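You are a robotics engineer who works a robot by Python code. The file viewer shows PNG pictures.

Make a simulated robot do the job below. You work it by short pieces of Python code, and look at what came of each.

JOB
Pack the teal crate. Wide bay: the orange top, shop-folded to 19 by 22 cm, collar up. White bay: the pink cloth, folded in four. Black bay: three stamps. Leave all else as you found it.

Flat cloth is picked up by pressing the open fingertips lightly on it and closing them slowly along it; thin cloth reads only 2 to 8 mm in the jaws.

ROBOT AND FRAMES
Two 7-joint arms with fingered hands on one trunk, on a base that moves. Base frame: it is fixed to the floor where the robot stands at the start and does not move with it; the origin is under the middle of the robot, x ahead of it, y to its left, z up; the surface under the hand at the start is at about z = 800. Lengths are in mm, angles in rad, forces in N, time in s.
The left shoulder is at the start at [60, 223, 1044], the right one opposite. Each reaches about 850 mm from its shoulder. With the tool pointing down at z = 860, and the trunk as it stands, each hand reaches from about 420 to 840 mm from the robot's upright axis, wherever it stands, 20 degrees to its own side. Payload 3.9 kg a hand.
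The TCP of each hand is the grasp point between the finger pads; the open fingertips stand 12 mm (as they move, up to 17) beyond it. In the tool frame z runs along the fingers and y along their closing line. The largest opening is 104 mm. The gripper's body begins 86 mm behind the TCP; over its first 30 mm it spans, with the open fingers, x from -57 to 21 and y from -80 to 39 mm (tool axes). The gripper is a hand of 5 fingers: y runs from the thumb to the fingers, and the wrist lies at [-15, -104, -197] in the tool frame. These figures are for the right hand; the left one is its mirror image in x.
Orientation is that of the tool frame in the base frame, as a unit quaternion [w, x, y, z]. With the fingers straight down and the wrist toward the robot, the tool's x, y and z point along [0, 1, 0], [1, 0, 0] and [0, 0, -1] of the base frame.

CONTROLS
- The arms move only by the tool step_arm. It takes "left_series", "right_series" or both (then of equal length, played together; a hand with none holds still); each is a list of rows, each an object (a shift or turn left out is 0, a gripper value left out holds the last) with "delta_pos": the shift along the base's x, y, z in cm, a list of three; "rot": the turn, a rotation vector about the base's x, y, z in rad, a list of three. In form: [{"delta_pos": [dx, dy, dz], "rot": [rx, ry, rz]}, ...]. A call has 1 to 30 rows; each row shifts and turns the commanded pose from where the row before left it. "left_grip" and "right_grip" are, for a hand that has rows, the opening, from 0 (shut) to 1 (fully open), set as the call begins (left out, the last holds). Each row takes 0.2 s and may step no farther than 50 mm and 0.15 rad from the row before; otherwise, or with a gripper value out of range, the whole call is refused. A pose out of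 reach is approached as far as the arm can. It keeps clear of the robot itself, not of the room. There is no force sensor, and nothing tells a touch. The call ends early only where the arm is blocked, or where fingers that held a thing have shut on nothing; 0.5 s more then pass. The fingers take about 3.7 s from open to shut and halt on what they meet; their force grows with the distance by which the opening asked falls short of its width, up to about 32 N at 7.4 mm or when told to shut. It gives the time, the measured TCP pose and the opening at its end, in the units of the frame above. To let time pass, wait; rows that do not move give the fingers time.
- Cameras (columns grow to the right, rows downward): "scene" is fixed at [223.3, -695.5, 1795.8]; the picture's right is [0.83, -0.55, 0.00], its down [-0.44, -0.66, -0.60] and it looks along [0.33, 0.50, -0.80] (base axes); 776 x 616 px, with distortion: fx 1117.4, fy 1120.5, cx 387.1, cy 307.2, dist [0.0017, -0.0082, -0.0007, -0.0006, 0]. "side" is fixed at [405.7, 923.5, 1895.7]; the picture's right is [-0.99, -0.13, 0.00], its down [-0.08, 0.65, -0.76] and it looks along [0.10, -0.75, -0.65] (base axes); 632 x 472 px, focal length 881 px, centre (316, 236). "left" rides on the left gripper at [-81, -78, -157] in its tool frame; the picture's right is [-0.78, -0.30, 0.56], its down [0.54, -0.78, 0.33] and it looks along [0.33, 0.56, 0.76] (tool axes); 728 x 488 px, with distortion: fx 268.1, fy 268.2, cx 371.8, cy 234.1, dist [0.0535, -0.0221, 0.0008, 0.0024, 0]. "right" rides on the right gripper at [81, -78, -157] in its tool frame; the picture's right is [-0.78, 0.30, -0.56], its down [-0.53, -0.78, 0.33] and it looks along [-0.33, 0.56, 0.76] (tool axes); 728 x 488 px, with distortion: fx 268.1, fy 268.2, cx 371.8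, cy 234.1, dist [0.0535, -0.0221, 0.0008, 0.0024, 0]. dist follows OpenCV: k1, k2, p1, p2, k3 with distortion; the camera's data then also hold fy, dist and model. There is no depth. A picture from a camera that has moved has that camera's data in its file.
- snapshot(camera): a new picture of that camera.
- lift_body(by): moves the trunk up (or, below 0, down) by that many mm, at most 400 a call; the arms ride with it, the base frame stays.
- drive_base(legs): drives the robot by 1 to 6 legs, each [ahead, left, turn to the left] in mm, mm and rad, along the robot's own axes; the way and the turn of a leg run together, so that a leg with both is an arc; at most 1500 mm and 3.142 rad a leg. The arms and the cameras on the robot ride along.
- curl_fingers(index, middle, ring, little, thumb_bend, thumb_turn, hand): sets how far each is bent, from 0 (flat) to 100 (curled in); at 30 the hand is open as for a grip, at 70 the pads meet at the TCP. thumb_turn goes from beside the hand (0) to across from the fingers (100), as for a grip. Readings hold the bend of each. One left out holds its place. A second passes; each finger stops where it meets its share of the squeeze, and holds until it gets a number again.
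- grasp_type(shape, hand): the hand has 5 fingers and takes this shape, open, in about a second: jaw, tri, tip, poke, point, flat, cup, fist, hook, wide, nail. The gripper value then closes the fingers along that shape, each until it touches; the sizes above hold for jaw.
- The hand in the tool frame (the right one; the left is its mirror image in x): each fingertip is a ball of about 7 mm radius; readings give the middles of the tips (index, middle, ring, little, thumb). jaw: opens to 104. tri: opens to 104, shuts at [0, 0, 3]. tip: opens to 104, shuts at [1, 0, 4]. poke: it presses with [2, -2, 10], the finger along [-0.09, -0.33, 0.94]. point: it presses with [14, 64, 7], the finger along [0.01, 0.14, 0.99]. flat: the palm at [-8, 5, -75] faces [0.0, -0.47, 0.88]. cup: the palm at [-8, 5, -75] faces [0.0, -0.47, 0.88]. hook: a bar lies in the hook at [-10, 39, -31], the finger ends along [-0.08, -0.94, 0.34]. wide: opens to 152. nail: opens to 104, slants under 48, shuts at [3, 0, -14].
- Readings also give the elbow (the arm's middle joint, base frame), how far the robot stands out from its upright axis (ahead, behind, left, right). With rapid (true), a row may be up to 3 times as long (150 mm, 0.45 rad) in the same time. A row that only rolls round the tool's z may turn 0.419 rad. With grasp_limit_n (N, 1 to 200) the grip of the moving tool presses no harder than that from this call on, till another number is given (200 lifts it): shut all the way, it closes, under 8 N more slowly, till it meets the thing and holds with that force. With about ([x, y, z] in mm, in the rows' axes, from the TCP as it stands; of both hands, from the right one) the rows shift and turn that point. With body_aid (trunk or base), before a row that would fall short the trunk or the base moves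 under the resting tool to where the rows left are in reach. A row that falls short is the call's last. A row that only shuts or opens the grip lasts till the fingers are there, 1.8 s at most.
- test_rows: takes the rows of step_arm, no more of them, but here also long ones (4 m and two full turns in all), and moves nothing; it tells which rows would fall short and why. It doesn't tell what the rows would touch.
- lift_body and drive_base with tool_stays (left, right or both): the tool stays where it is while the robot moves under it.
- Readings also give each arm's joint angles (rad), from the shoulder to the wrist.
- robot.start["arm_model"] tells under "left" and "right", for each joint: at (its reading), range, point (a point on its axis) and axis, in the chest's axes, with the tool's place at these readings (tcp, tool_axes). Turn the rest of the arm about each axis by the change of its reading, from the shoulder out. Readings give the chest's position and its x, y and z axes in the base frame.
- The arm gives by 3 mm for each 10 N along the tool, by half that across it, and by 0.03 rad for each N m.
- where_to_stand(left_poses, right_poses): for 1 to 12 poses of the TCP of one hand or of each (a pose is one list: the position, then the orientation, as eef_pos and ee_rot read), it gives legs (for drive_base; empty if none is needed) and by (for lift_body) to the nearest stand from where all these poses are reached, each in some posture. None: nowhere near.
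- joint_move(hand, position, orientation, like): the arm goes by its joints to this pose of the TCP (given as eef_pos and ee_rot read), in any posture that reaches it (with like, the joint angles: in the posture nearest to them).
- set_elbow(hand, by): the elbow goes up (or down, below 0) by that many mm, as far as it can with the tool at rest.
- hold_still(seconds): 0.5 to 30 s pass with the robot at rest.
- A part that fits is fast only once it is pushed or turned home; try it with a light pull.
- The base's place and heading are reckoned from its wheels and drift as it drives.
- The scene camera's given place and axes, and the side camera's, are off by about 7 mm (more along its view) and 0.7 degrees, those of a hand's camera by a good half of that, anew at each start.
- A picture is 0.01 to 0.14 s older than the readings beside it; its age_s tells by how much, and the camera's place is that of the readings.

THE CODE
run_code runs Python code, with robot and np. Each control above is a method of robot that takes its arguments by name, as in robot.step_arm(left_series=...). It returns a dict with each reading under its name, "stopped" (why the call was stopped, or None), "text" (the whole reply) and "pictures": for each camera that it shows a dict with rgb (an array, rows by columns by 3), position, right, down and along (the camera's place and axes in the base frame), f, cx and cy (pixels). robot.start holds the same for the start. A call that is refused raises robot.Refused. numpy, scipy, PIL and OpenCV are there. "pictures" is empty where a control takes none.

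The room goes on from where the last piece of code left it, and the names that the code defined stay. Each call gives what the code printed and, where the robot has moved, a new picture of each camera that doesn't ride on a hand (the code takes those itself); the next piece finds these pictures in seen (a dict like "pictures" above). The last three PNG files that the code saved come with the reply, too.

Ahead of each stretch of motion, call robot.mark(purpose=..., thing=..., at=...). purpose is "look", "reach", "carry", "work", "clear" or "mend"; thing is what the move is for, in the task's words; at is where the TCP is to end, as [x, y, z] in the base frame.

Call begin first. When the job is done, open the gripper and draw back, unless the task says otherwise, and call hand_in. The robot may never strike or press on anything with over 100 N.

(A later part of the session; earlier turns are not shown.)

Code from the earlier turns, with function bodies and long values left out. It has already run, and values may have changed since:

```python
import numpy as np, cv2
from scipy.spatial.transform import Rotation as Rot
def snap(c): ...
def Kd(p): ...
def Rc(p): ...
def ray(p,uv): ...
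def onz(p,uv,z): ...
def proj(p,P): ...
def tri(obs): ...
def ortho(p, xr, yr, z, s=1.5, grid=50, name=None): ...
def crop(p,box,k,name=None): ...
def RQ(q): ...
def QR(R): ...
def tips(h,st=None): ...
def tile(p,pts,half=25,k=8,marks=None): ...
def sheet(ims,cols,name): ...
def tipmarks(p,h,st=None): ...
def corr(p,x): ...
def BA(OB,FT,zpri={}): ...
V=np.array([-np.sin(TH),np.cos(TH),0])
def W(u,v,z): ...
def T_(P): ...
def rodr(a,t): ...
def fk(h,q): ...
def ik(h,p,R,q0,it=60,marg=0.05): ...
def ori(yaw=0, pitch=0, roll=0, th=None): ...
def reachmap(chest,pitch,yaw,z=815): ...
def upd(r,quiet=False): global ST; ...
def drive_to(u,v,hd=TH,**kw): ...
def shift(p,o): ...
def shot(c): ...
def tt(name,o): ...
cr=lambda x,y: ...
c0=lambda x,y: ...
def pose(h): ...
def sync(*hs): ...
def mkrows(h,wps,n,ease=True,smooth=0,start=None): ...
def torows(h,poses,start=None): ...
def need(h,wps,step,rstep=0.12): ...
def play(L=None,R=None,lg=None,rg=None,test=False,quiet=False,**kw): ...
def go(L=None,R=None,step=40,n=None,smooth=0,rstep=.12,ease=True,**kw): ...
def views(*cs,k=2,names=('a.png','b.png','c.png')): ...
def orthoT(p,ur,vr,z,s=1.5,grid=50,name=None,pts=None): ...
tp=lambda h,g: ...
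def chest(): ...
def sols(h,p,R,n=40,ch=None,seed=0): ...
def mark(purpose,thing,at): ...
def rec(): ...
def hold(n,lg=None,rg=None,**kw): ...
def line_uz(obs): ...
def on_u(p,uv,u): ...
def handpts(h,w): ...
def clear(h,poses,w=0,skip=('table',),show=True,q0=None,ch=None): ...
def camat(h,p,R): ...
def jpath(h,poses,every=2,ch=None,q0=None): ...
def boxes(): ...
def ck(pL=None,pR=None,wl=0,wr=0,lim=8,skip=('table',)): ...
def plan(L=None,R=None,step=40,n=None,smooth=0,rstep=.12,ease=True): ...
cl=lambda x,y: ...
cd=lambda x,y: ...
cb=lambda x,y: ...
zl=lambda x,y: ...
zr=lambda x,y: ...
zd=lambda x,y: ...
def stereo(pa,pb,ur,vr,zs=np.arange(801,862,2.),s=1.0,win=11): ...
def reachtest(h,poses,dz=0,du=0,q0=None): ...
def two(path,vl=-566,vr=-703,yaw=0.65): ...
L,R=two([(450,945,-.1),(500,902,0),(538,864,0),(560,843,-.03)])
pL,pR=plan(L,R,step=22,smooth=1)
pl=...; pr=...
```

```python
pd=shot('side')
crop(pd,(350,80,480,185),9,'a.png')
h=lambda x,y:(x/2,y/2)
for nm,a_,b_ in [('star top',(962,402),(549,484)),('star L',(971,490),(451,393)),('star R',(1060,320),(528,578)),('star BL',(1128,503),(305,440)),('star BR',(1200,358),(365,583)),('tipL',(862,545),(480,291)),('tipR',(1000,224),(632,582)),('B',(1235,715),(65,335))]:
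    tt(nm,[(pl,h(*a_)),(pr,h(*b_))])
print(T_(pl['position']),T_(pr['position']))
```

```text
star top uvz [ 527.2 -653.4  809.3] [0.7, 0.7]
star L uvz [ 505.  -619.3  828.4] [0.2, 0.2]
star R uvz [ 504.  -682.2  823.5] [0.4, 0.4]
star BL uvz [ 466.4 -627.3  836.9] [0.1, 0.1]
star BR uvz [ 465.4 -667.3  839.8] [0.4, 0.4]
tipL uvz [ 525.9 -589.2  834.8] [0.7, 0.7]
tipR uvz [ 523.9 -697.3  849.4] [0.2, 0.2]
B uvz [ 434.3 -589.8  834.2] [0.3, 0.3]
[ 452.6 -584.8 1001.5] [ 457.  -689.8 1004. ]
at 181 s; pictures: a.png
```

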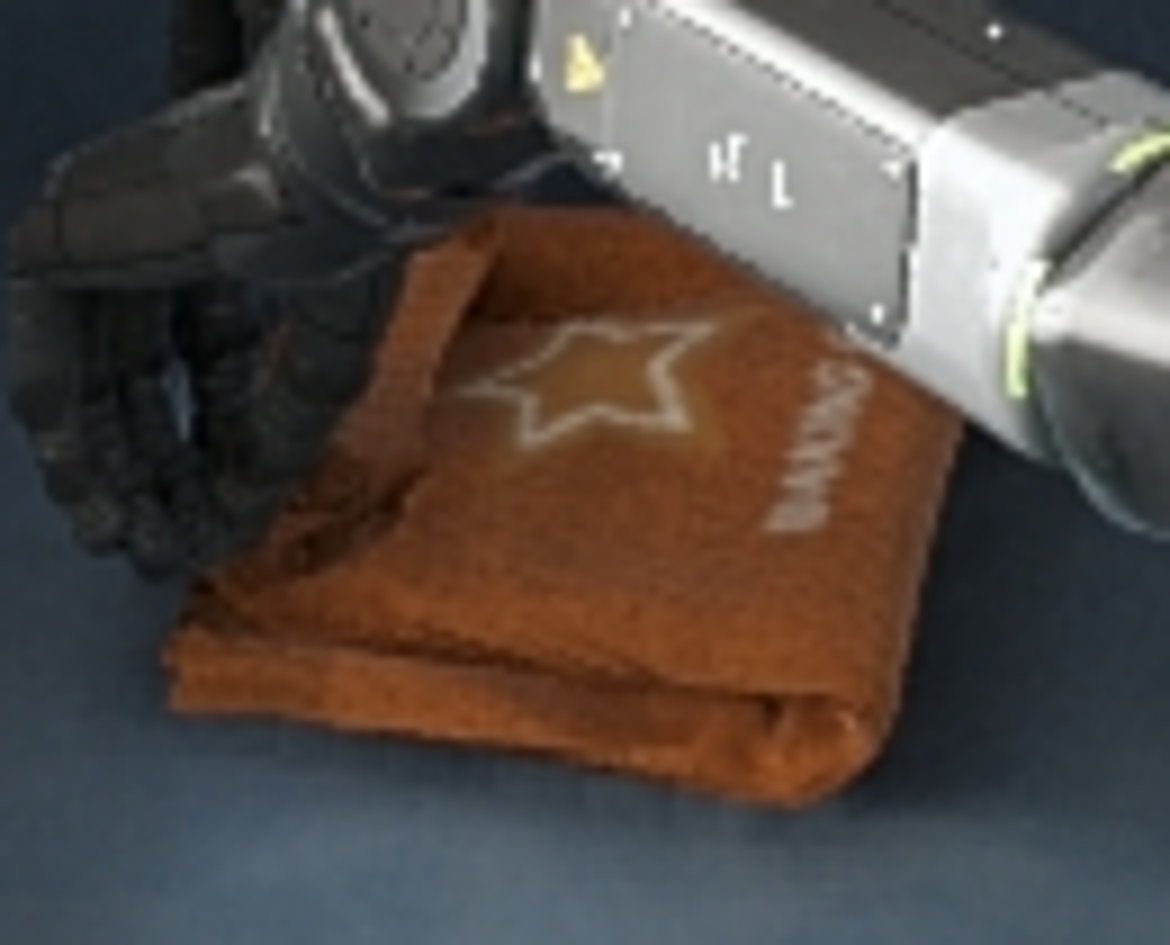

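```python
L,R=two([(576,838,-.08),(585,827,-.12)],vl=-561,vr=-699)
pL,pR=plan(L,R,step=10,smooth=1)
if ck(pL,pR,0,0,lim=15):
    play(pL,pR)
    pl,pr=views('left','right')
    a=orthoT(pl,(330,660),(-800,-480),820,s=2.4);b=orthoT(pr,(330,660),(-800,-480),820,s=2.4);sheet([a,b],2,'c.png')
```

```text
left clear {'shelf': (88, 1, 20), 'sill': (85, 4, 1)} ikerr 0.4 jmarg 0.51
right clear {'shelf': (45, 1, 20)} ikerr 0.2 jmarg 0.75
t 182.8 stopped None
  left uvz [ 584.6 -562.2  826.2] w 0.0 q [ 1.15  0.11 -1.29  0.75  1.14 -0.88 -0.06] elb [ 272.2 -347.3 1093. ]
  right uvz [ 585.2 -699.7  827. ] w 0.0 q [ 1.18  0.36 -1.41  0.92  1.3  -0.84 -0.08] elb [ 271.9 -905.9 1106. ]
at 185 s; pictures: scene, side, a.png, b.png, c.png
```

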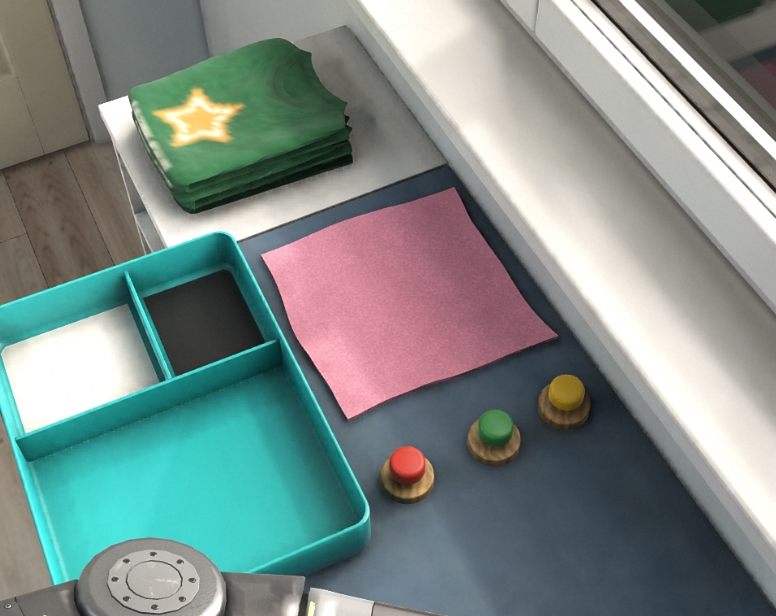

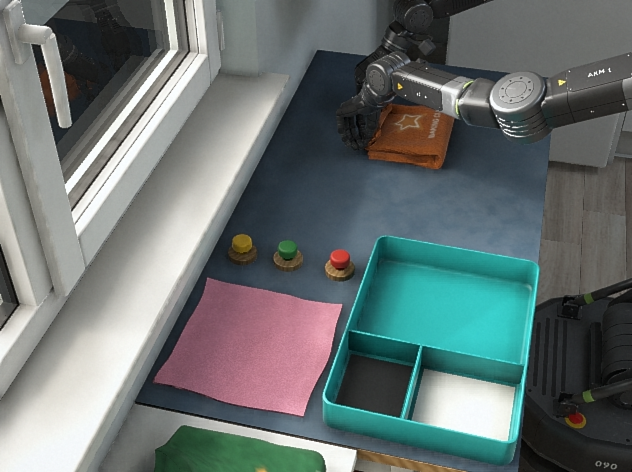

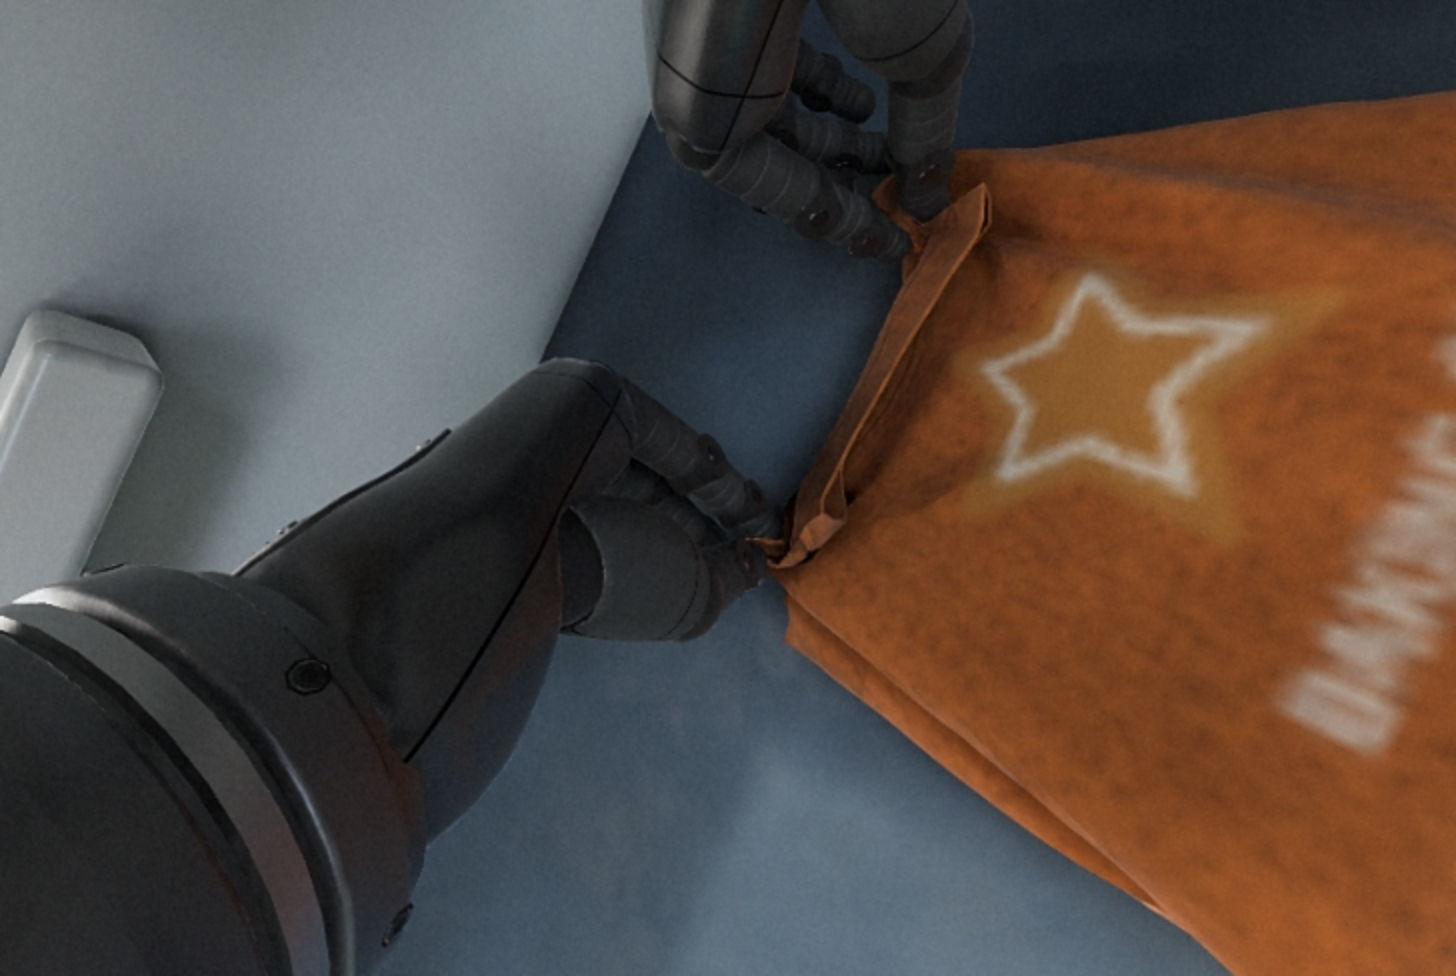

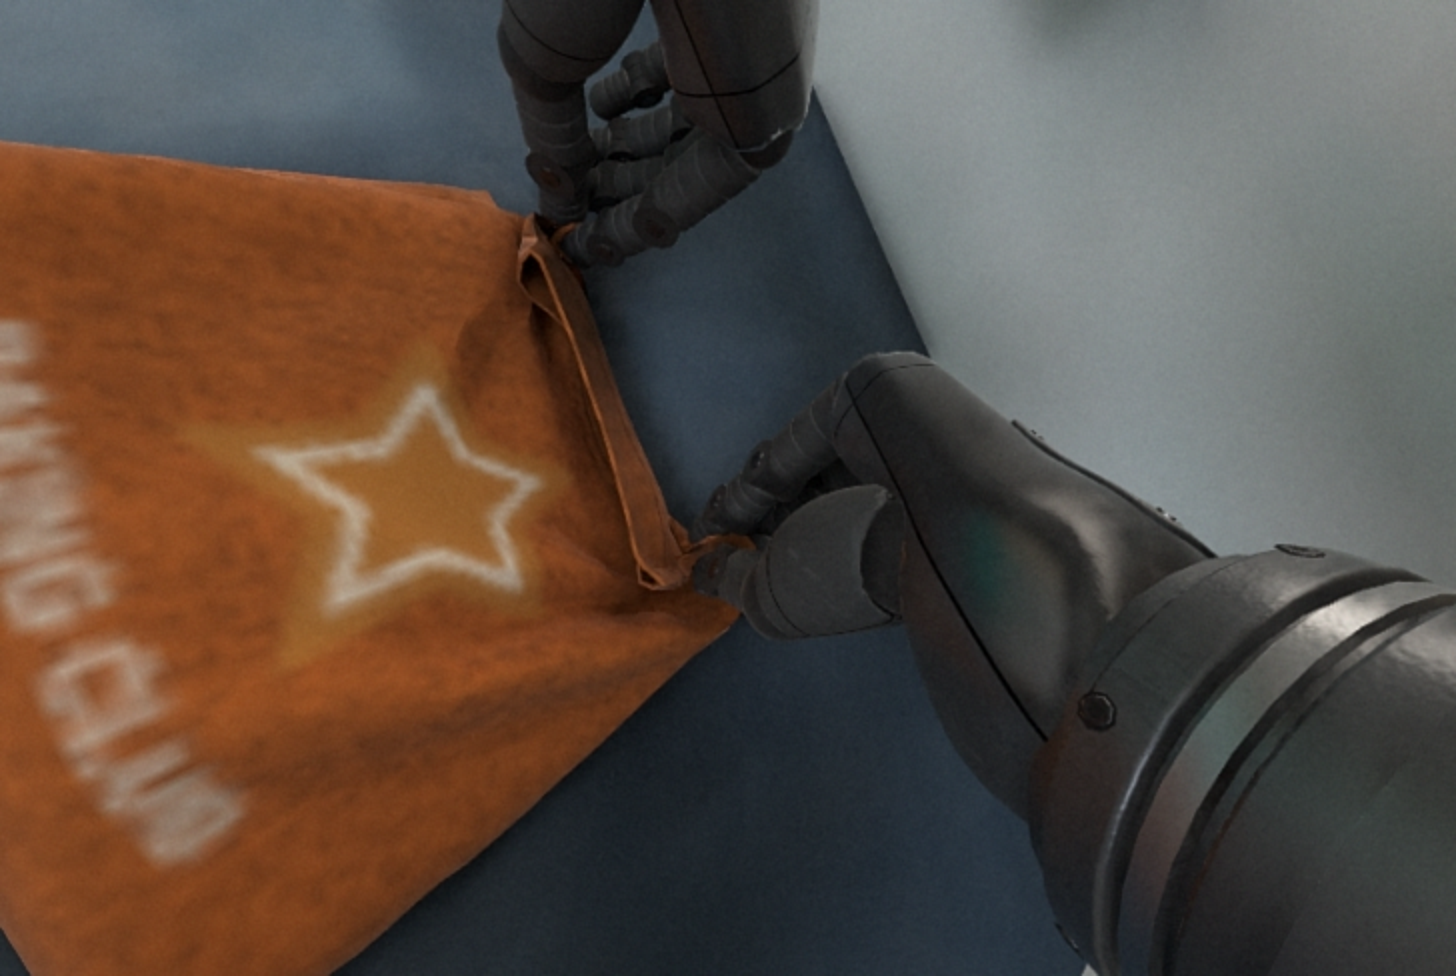

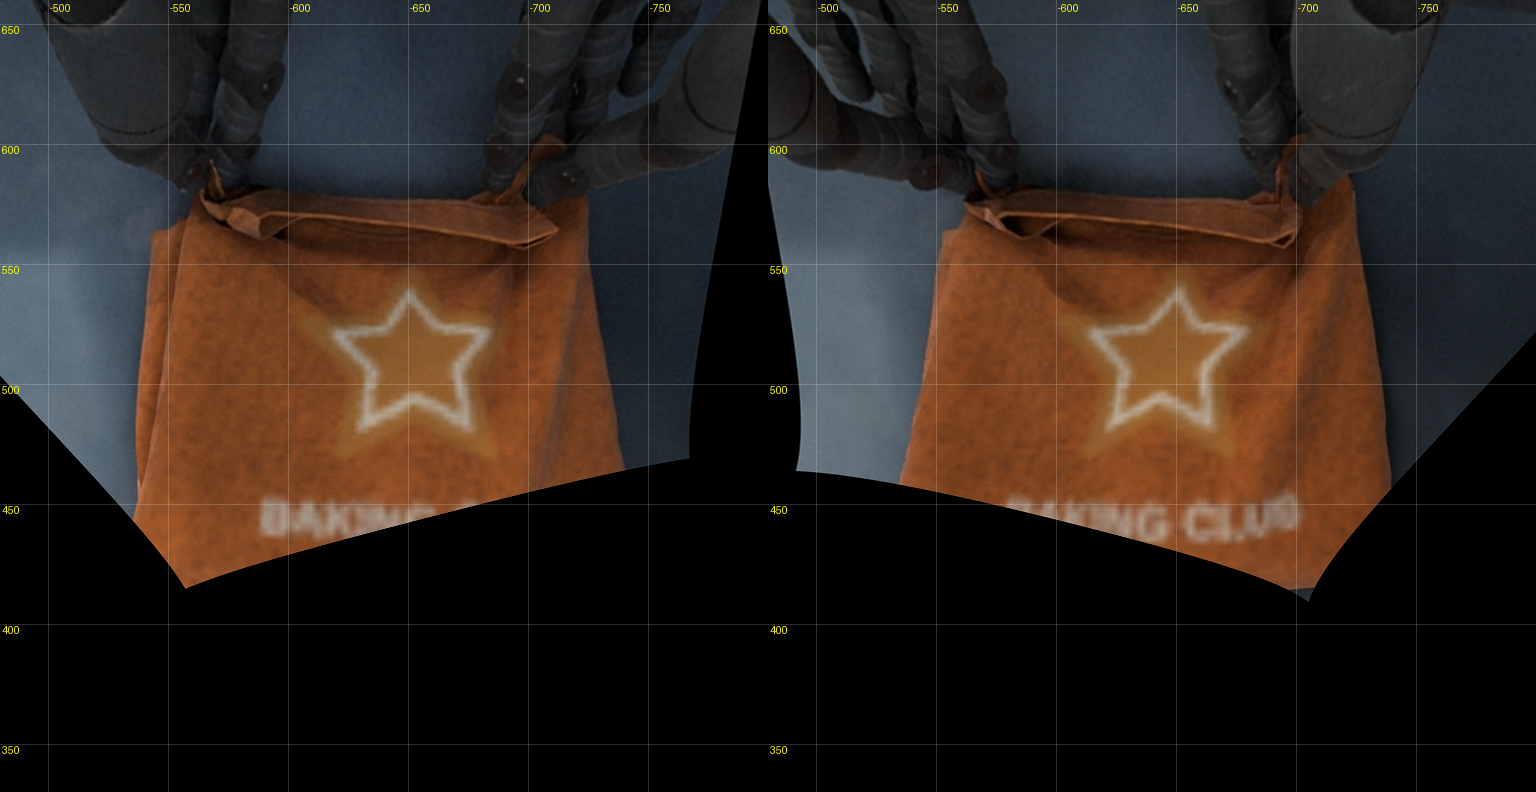

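```python
mark('clear','orange top (shoulder corners)',W(575,-722,858))
hold(1,lg=0.3,rg=0.3)
pl,pr=views('left','right')
```

```text
t 187.8 stopped None
  left uvz [ 584.9 -562.8  826.4] w 33.2 q [ 1.15  0.11 -1.29  0.76  1.14 -0.88 -0.05] elb [ 272.2 -347.3 1093. ]
  right uvz [ 586.3 -700.2  827.1] w 23.4 q [ 1.18  0.35 -1.4   0.92  1.3  -0.84 -0.09] elb [ 271.9 -905.9 1106. ]
at 188 s; pictures: scene, side, a.png, b.png
```

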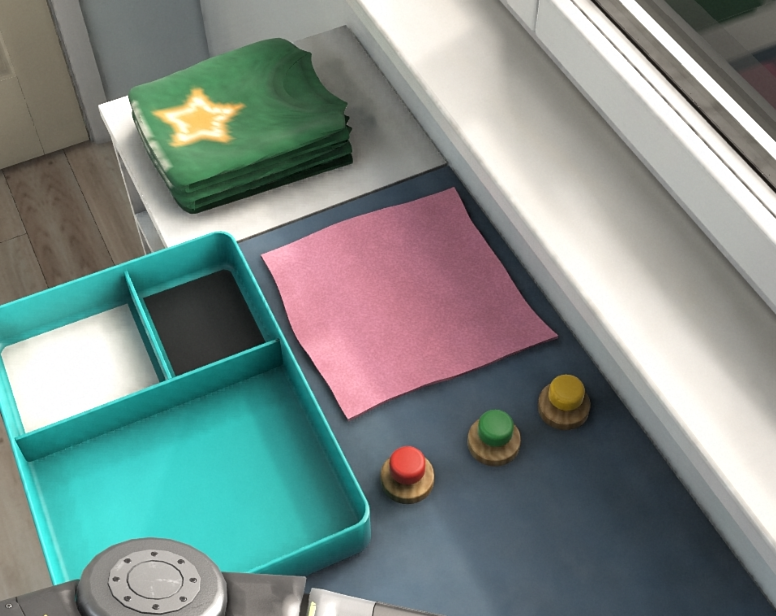

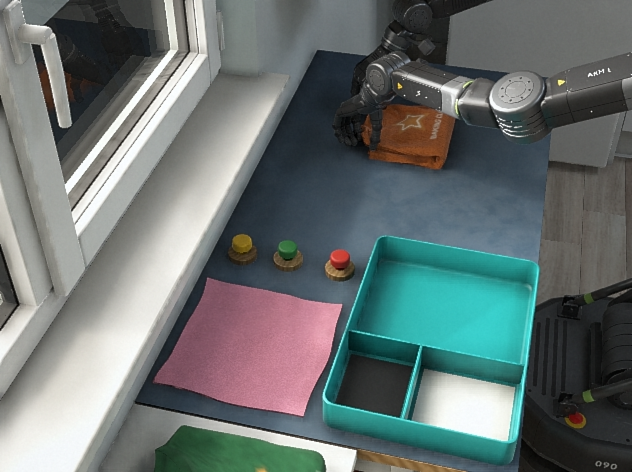

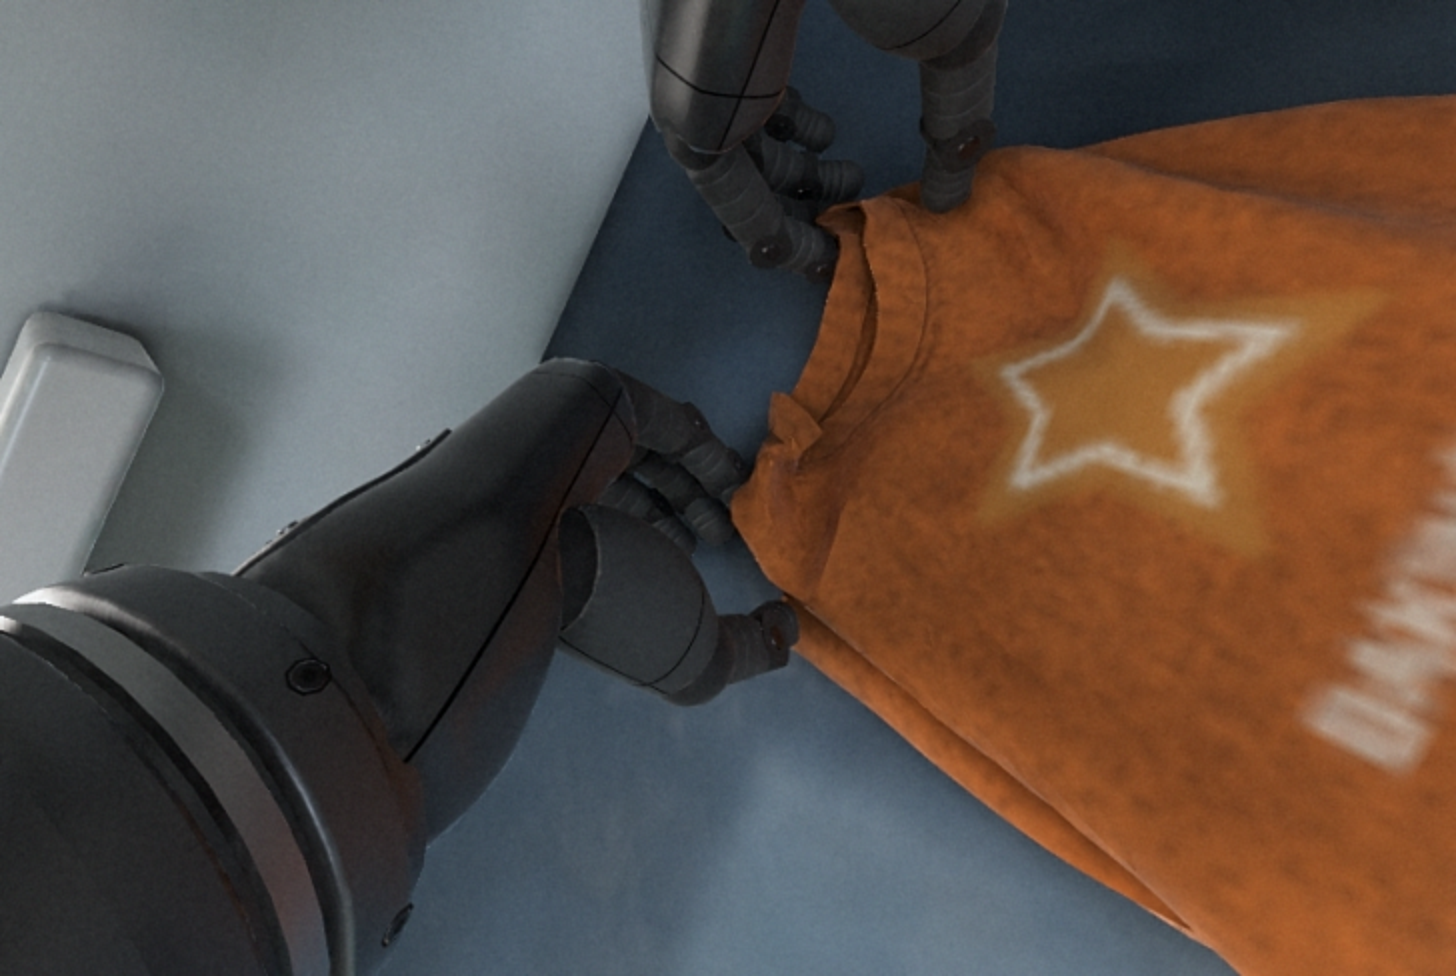

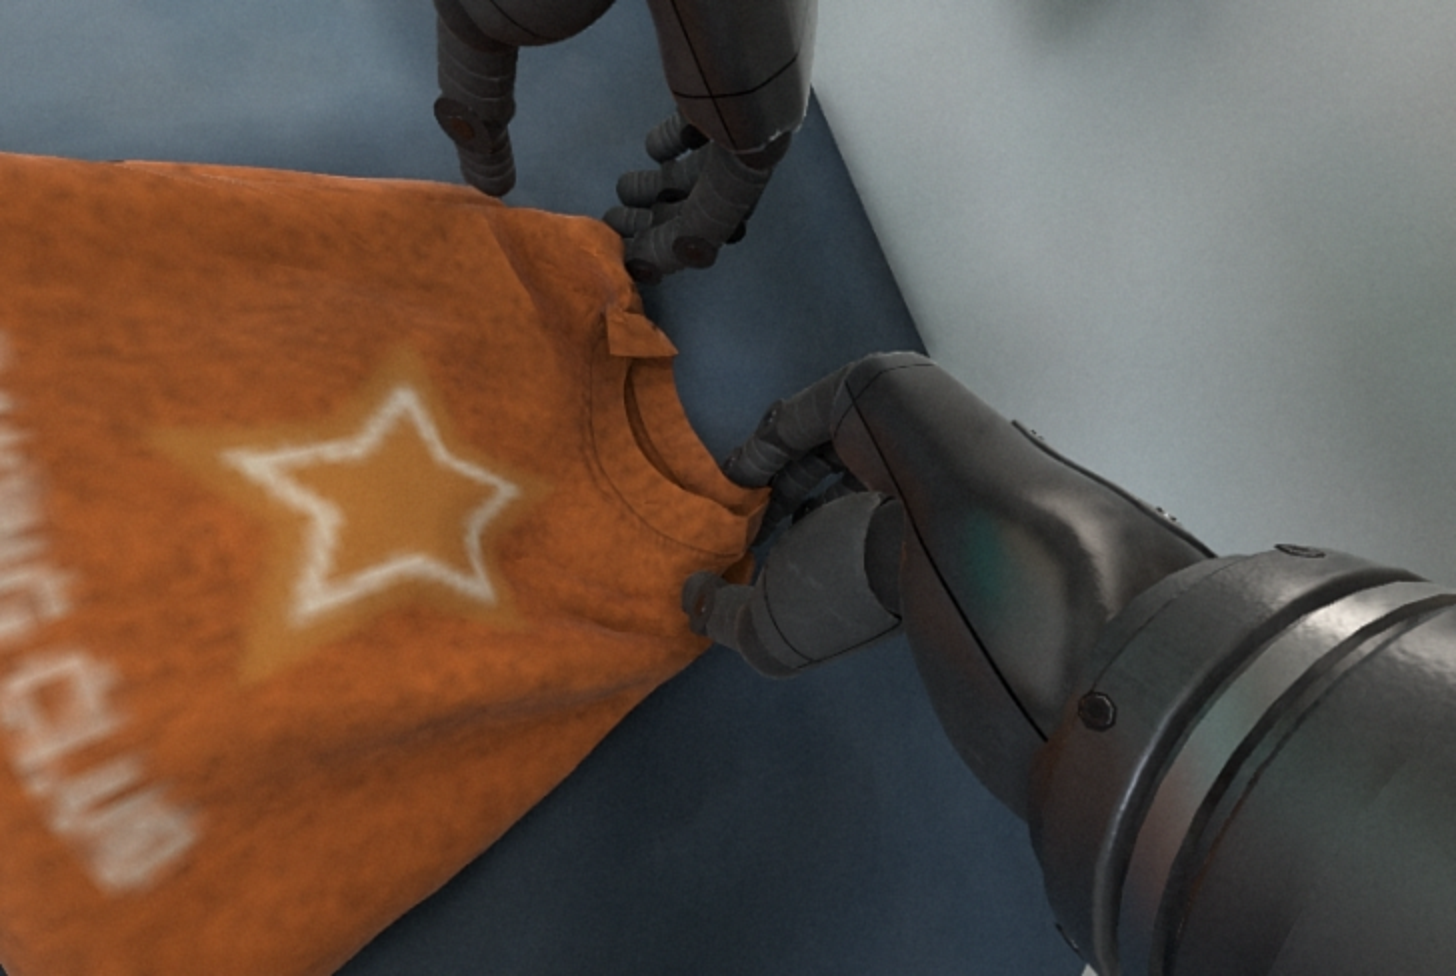

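```python
pL,pR=plan([(W(598,-545,830),ori(-.68,-.08)),(W(592,-528,852),ori(-.85,0)),(W(550,-525,860),ori(-1.35,0))],
           [(W(599,-717,830),ori(.68,-.08)),(W(592,-734,852),ori(.85,0)),(W(550,-738,860),ori(1.35,0))],step=20,smooth=1)
print(len(pL))
if ck(pL,pR,45,45,lim=15):
    play(pL,pR,lg=0.45,rg=0.45)
    pl,pr=views('left','right')
    a=orthoT(pl,(370,660),(-780,-490),820,s=2.6);b=orthoT(pr,(370,660),(-780,-490),820,s=2.6);sheet([a,b],2,'c.png')
```

```text
8
left clear {'shelf': (100, 0, 20), 'sill': (76, 1, 1), 'wall': (116, 1, 0)} ikerr 0.2 jmarg 0.54
right clear {'shelf': (30, 7, 20), 'wall': (116, 1, 0)} ikerr 0.2 jmarg 0.77
t 189.8 stopped None
  left uvz [ 549.4 -526.4  861.3] w 47.2 q [ 1.13  0.26 -1.13  0.84  1.58 -1.11 -1.02] elb [ 263.7 -297.  1092. ]
  right uvz [ 550.6 -739.1  860.2] w 46.2 q [ 1.14  0.47 -1.2   0.89  1.75 -1.11 -1.13] elb [ 256.4 -942.1 1103. ]
at 190 s; pictures: scene, side, a.png, b.png, c.png
```

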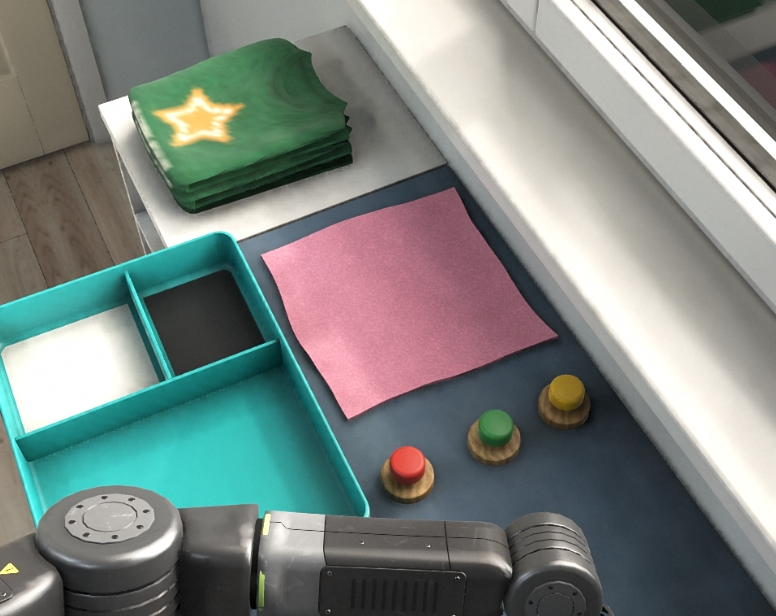

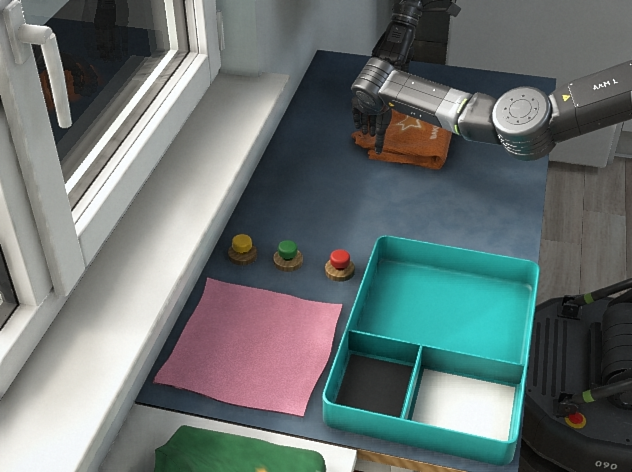

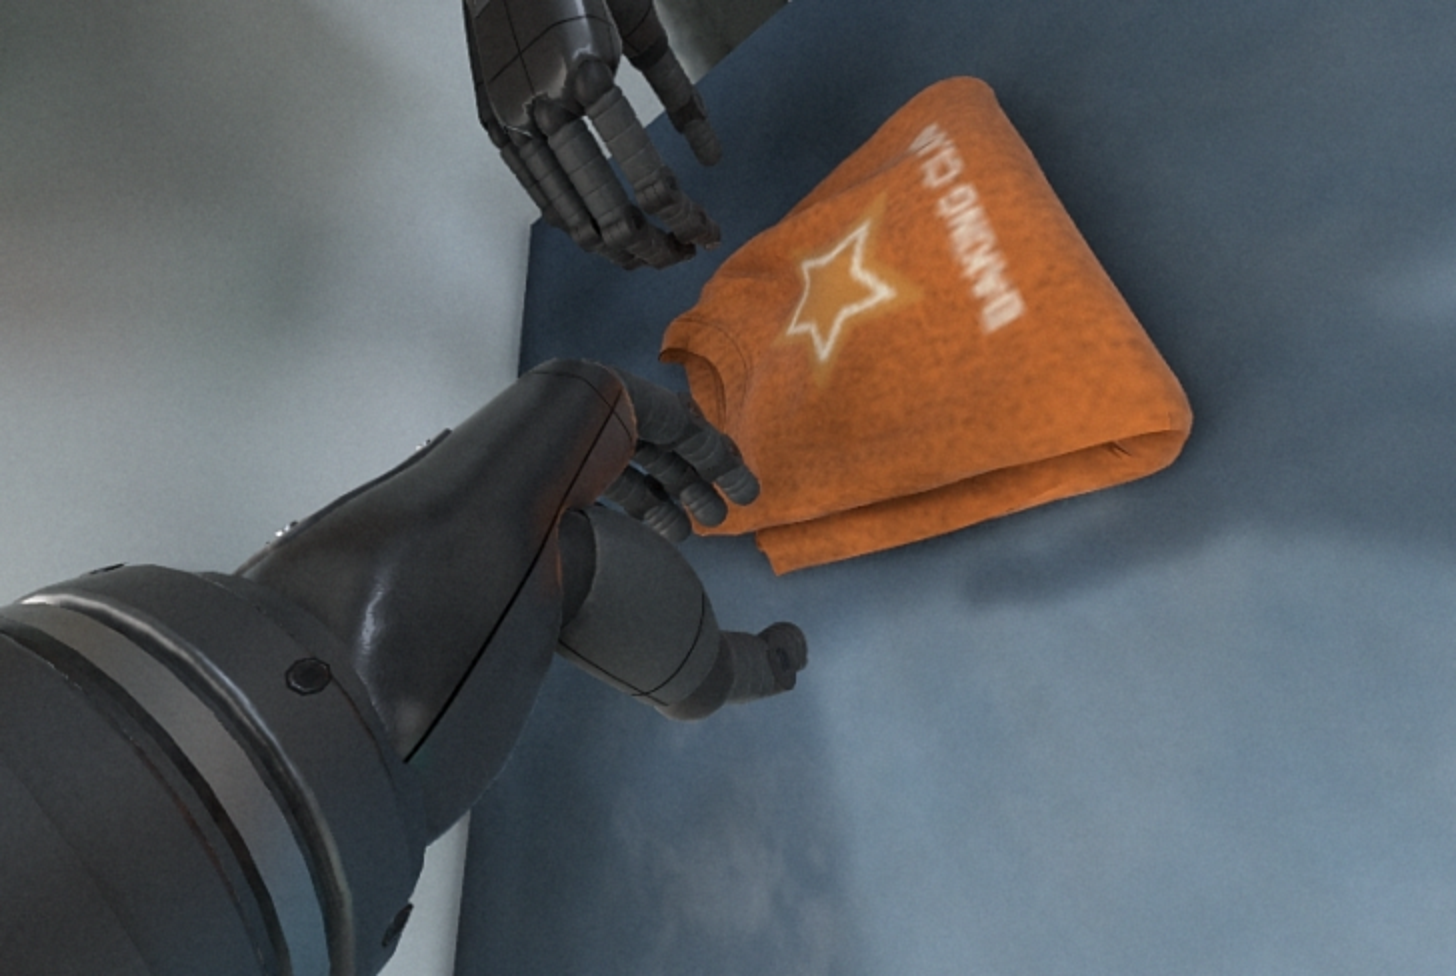

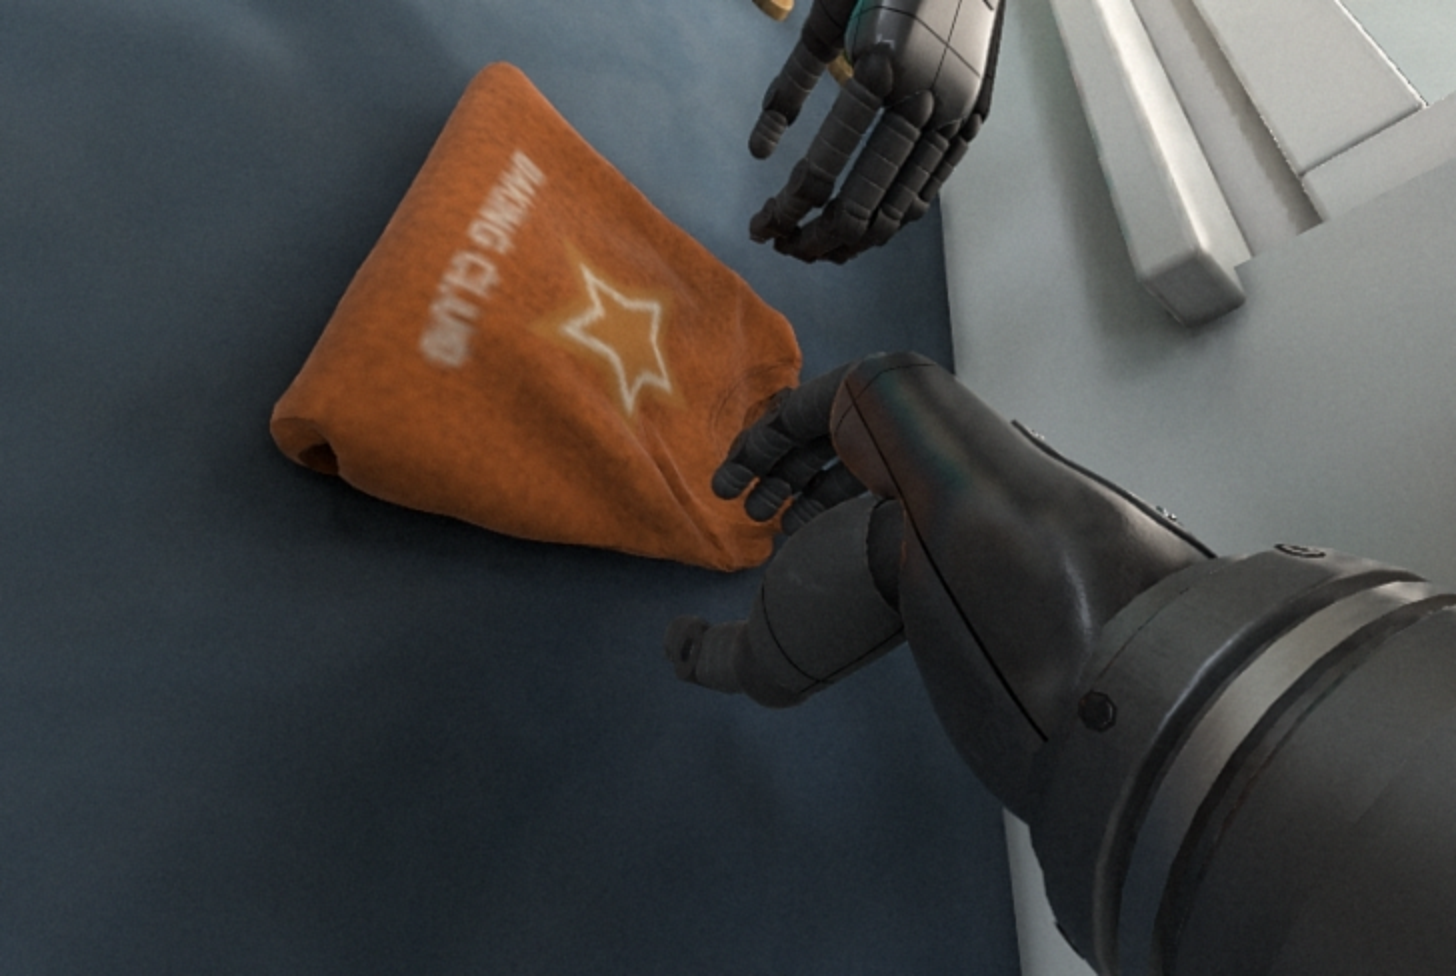

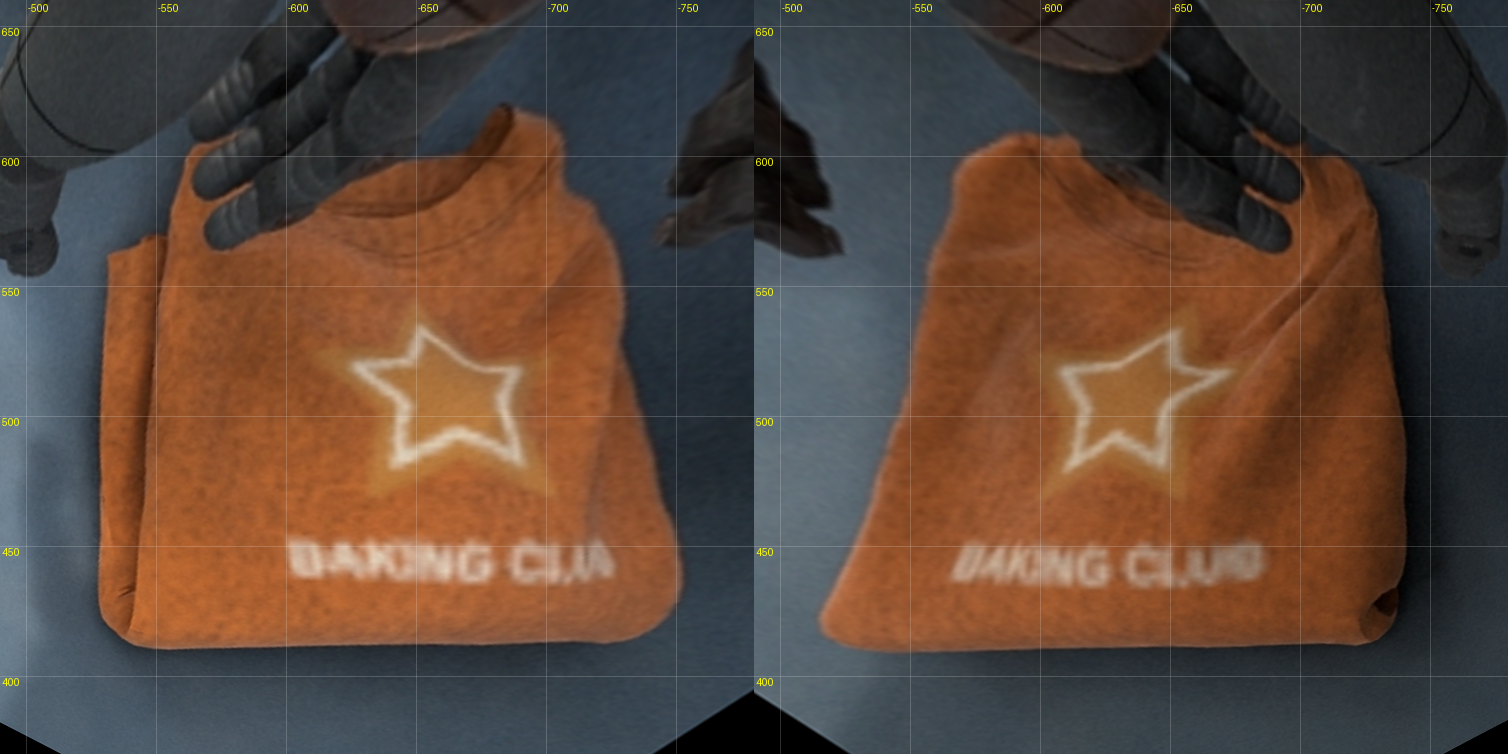

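```python
def oriv(yaw,pit,rv):  # yaw/pitch, then turned about the table's v axis so the fingers point forward
    return Rot.from_rotvec(-rv*V)*ori(yaw,pit,0)
vL,vR=-561,-702
YW=1.45
gL=(W(545,vL,811.8),ori(-YW,.08));gR=(W(545,vR,813.2),ori(YW,.08))
pL,pR=plan([(W(546,vL+2,848),ori(-YW,.08)),gL],[(W(546,vR-2,848),ori(YW,.08)),gR],step=18,smooth=1)
print(ck(pL,pR,62,62,lim=15))
c,Rch=chest()
for h,v,s in(('left',vL,-1),('right',vR,1)):
    P=[(W(412+133*np.cos(t),v,813+133*np.sin(t)),oriv(s*YW,.08,.55*t)) for t in np.linspace(0,1.4,8)]+[(W(420,v,z),oriv(s*YW,.08,.77)) for z in(980,1030)]+[(W(u,v,z),oriv(s*YW,.08,r)) for u,z,r in((350,1030,.77),(290,1030,.6),(270,960,.6),(330,900,.4),(365,830,0))]
    print(h,reachtest(h,P));clear(h,P[:10],0)
```

```text
left clear {} ikerr 0.5 jmarg 0.5
right clear {'shelf': (34, 0, 20)} ikerr 0.5 jmarg 0.65
True
left [(0, 0.5, 2), (0, 0.64, 2), (0, 0.75, 2), (0, 0.85, 2), (0, 0.93, 2), (0, 0.79, 4), (0, 0.63, 4), (0, 0.49, 4), (0, 0.39, 4), (0, 0.34, 4), (0, 0.1, 4), (29, 0.1, 4), (27, 0.1, 4), (0, 0.34, 4), (0, 0.82, 4)]
left clear {'shelf': (88, 9, 0)} ikerr 0.2 jmarg 0.34
right [(0, 0.65, 4), (0, 0.86, 2), (0, 0.97, 2), (0, 1.07, 2), (0, 0.91, 4), (0, 0.74, 4), (0, 0.57, 4), (0, 0.43, 4), (0, 0.33, 4), (0, 0.28, 4), (0, 0.04, 4), (28, 0.04, 4), (25, 0.04, 4), (0, 0.29, 4), (0, 0.77, 4)]
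right clear {'shelf': (35, 3, 20)} ikerr 0.5 jmarg 0.28
at 190 s; pictures: scene, side
```

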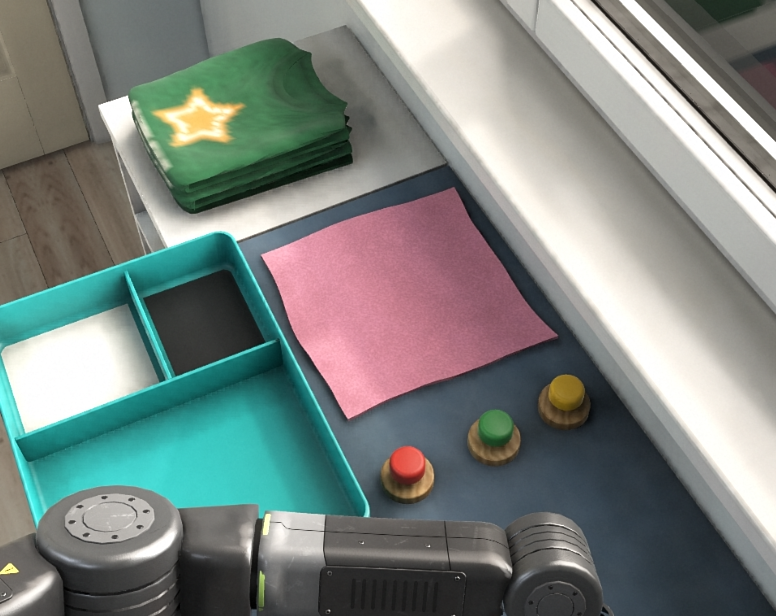

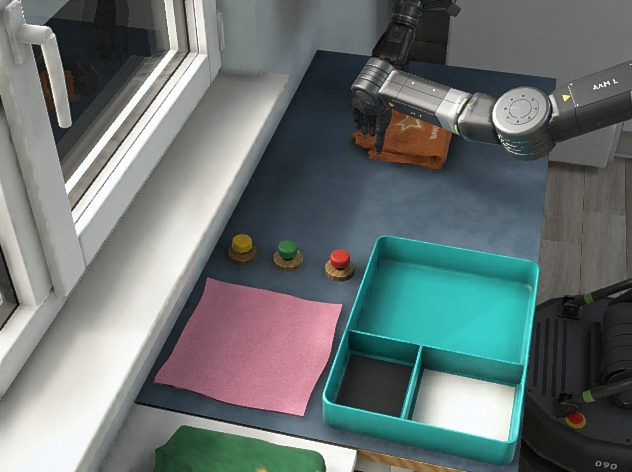

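```python
mark('reach','orange top (folded packet)',gR[0])
play(pL,pR,lg=0.6,rg=0.6)
pl,pr=views('left','right')
```

```text
t 191.5 stopped None
  left uvz [ 544.7 -562.8  814.8] w 60.2 q [ 1.08  0.1  -1.05  0.57  1.65 -1.09 -1.32] elb [ 263.1 -347.5 1075. ]
  right uvz [ 546.  -702.5  815.1] w 60.5 q [ 1.07  0.33 -1.13  0.69  1.8  -1.12 -1.38] elb [ 260.  -899.3 1078. ]
at 192 s; pictures: scene, side, a.png, b.png
```

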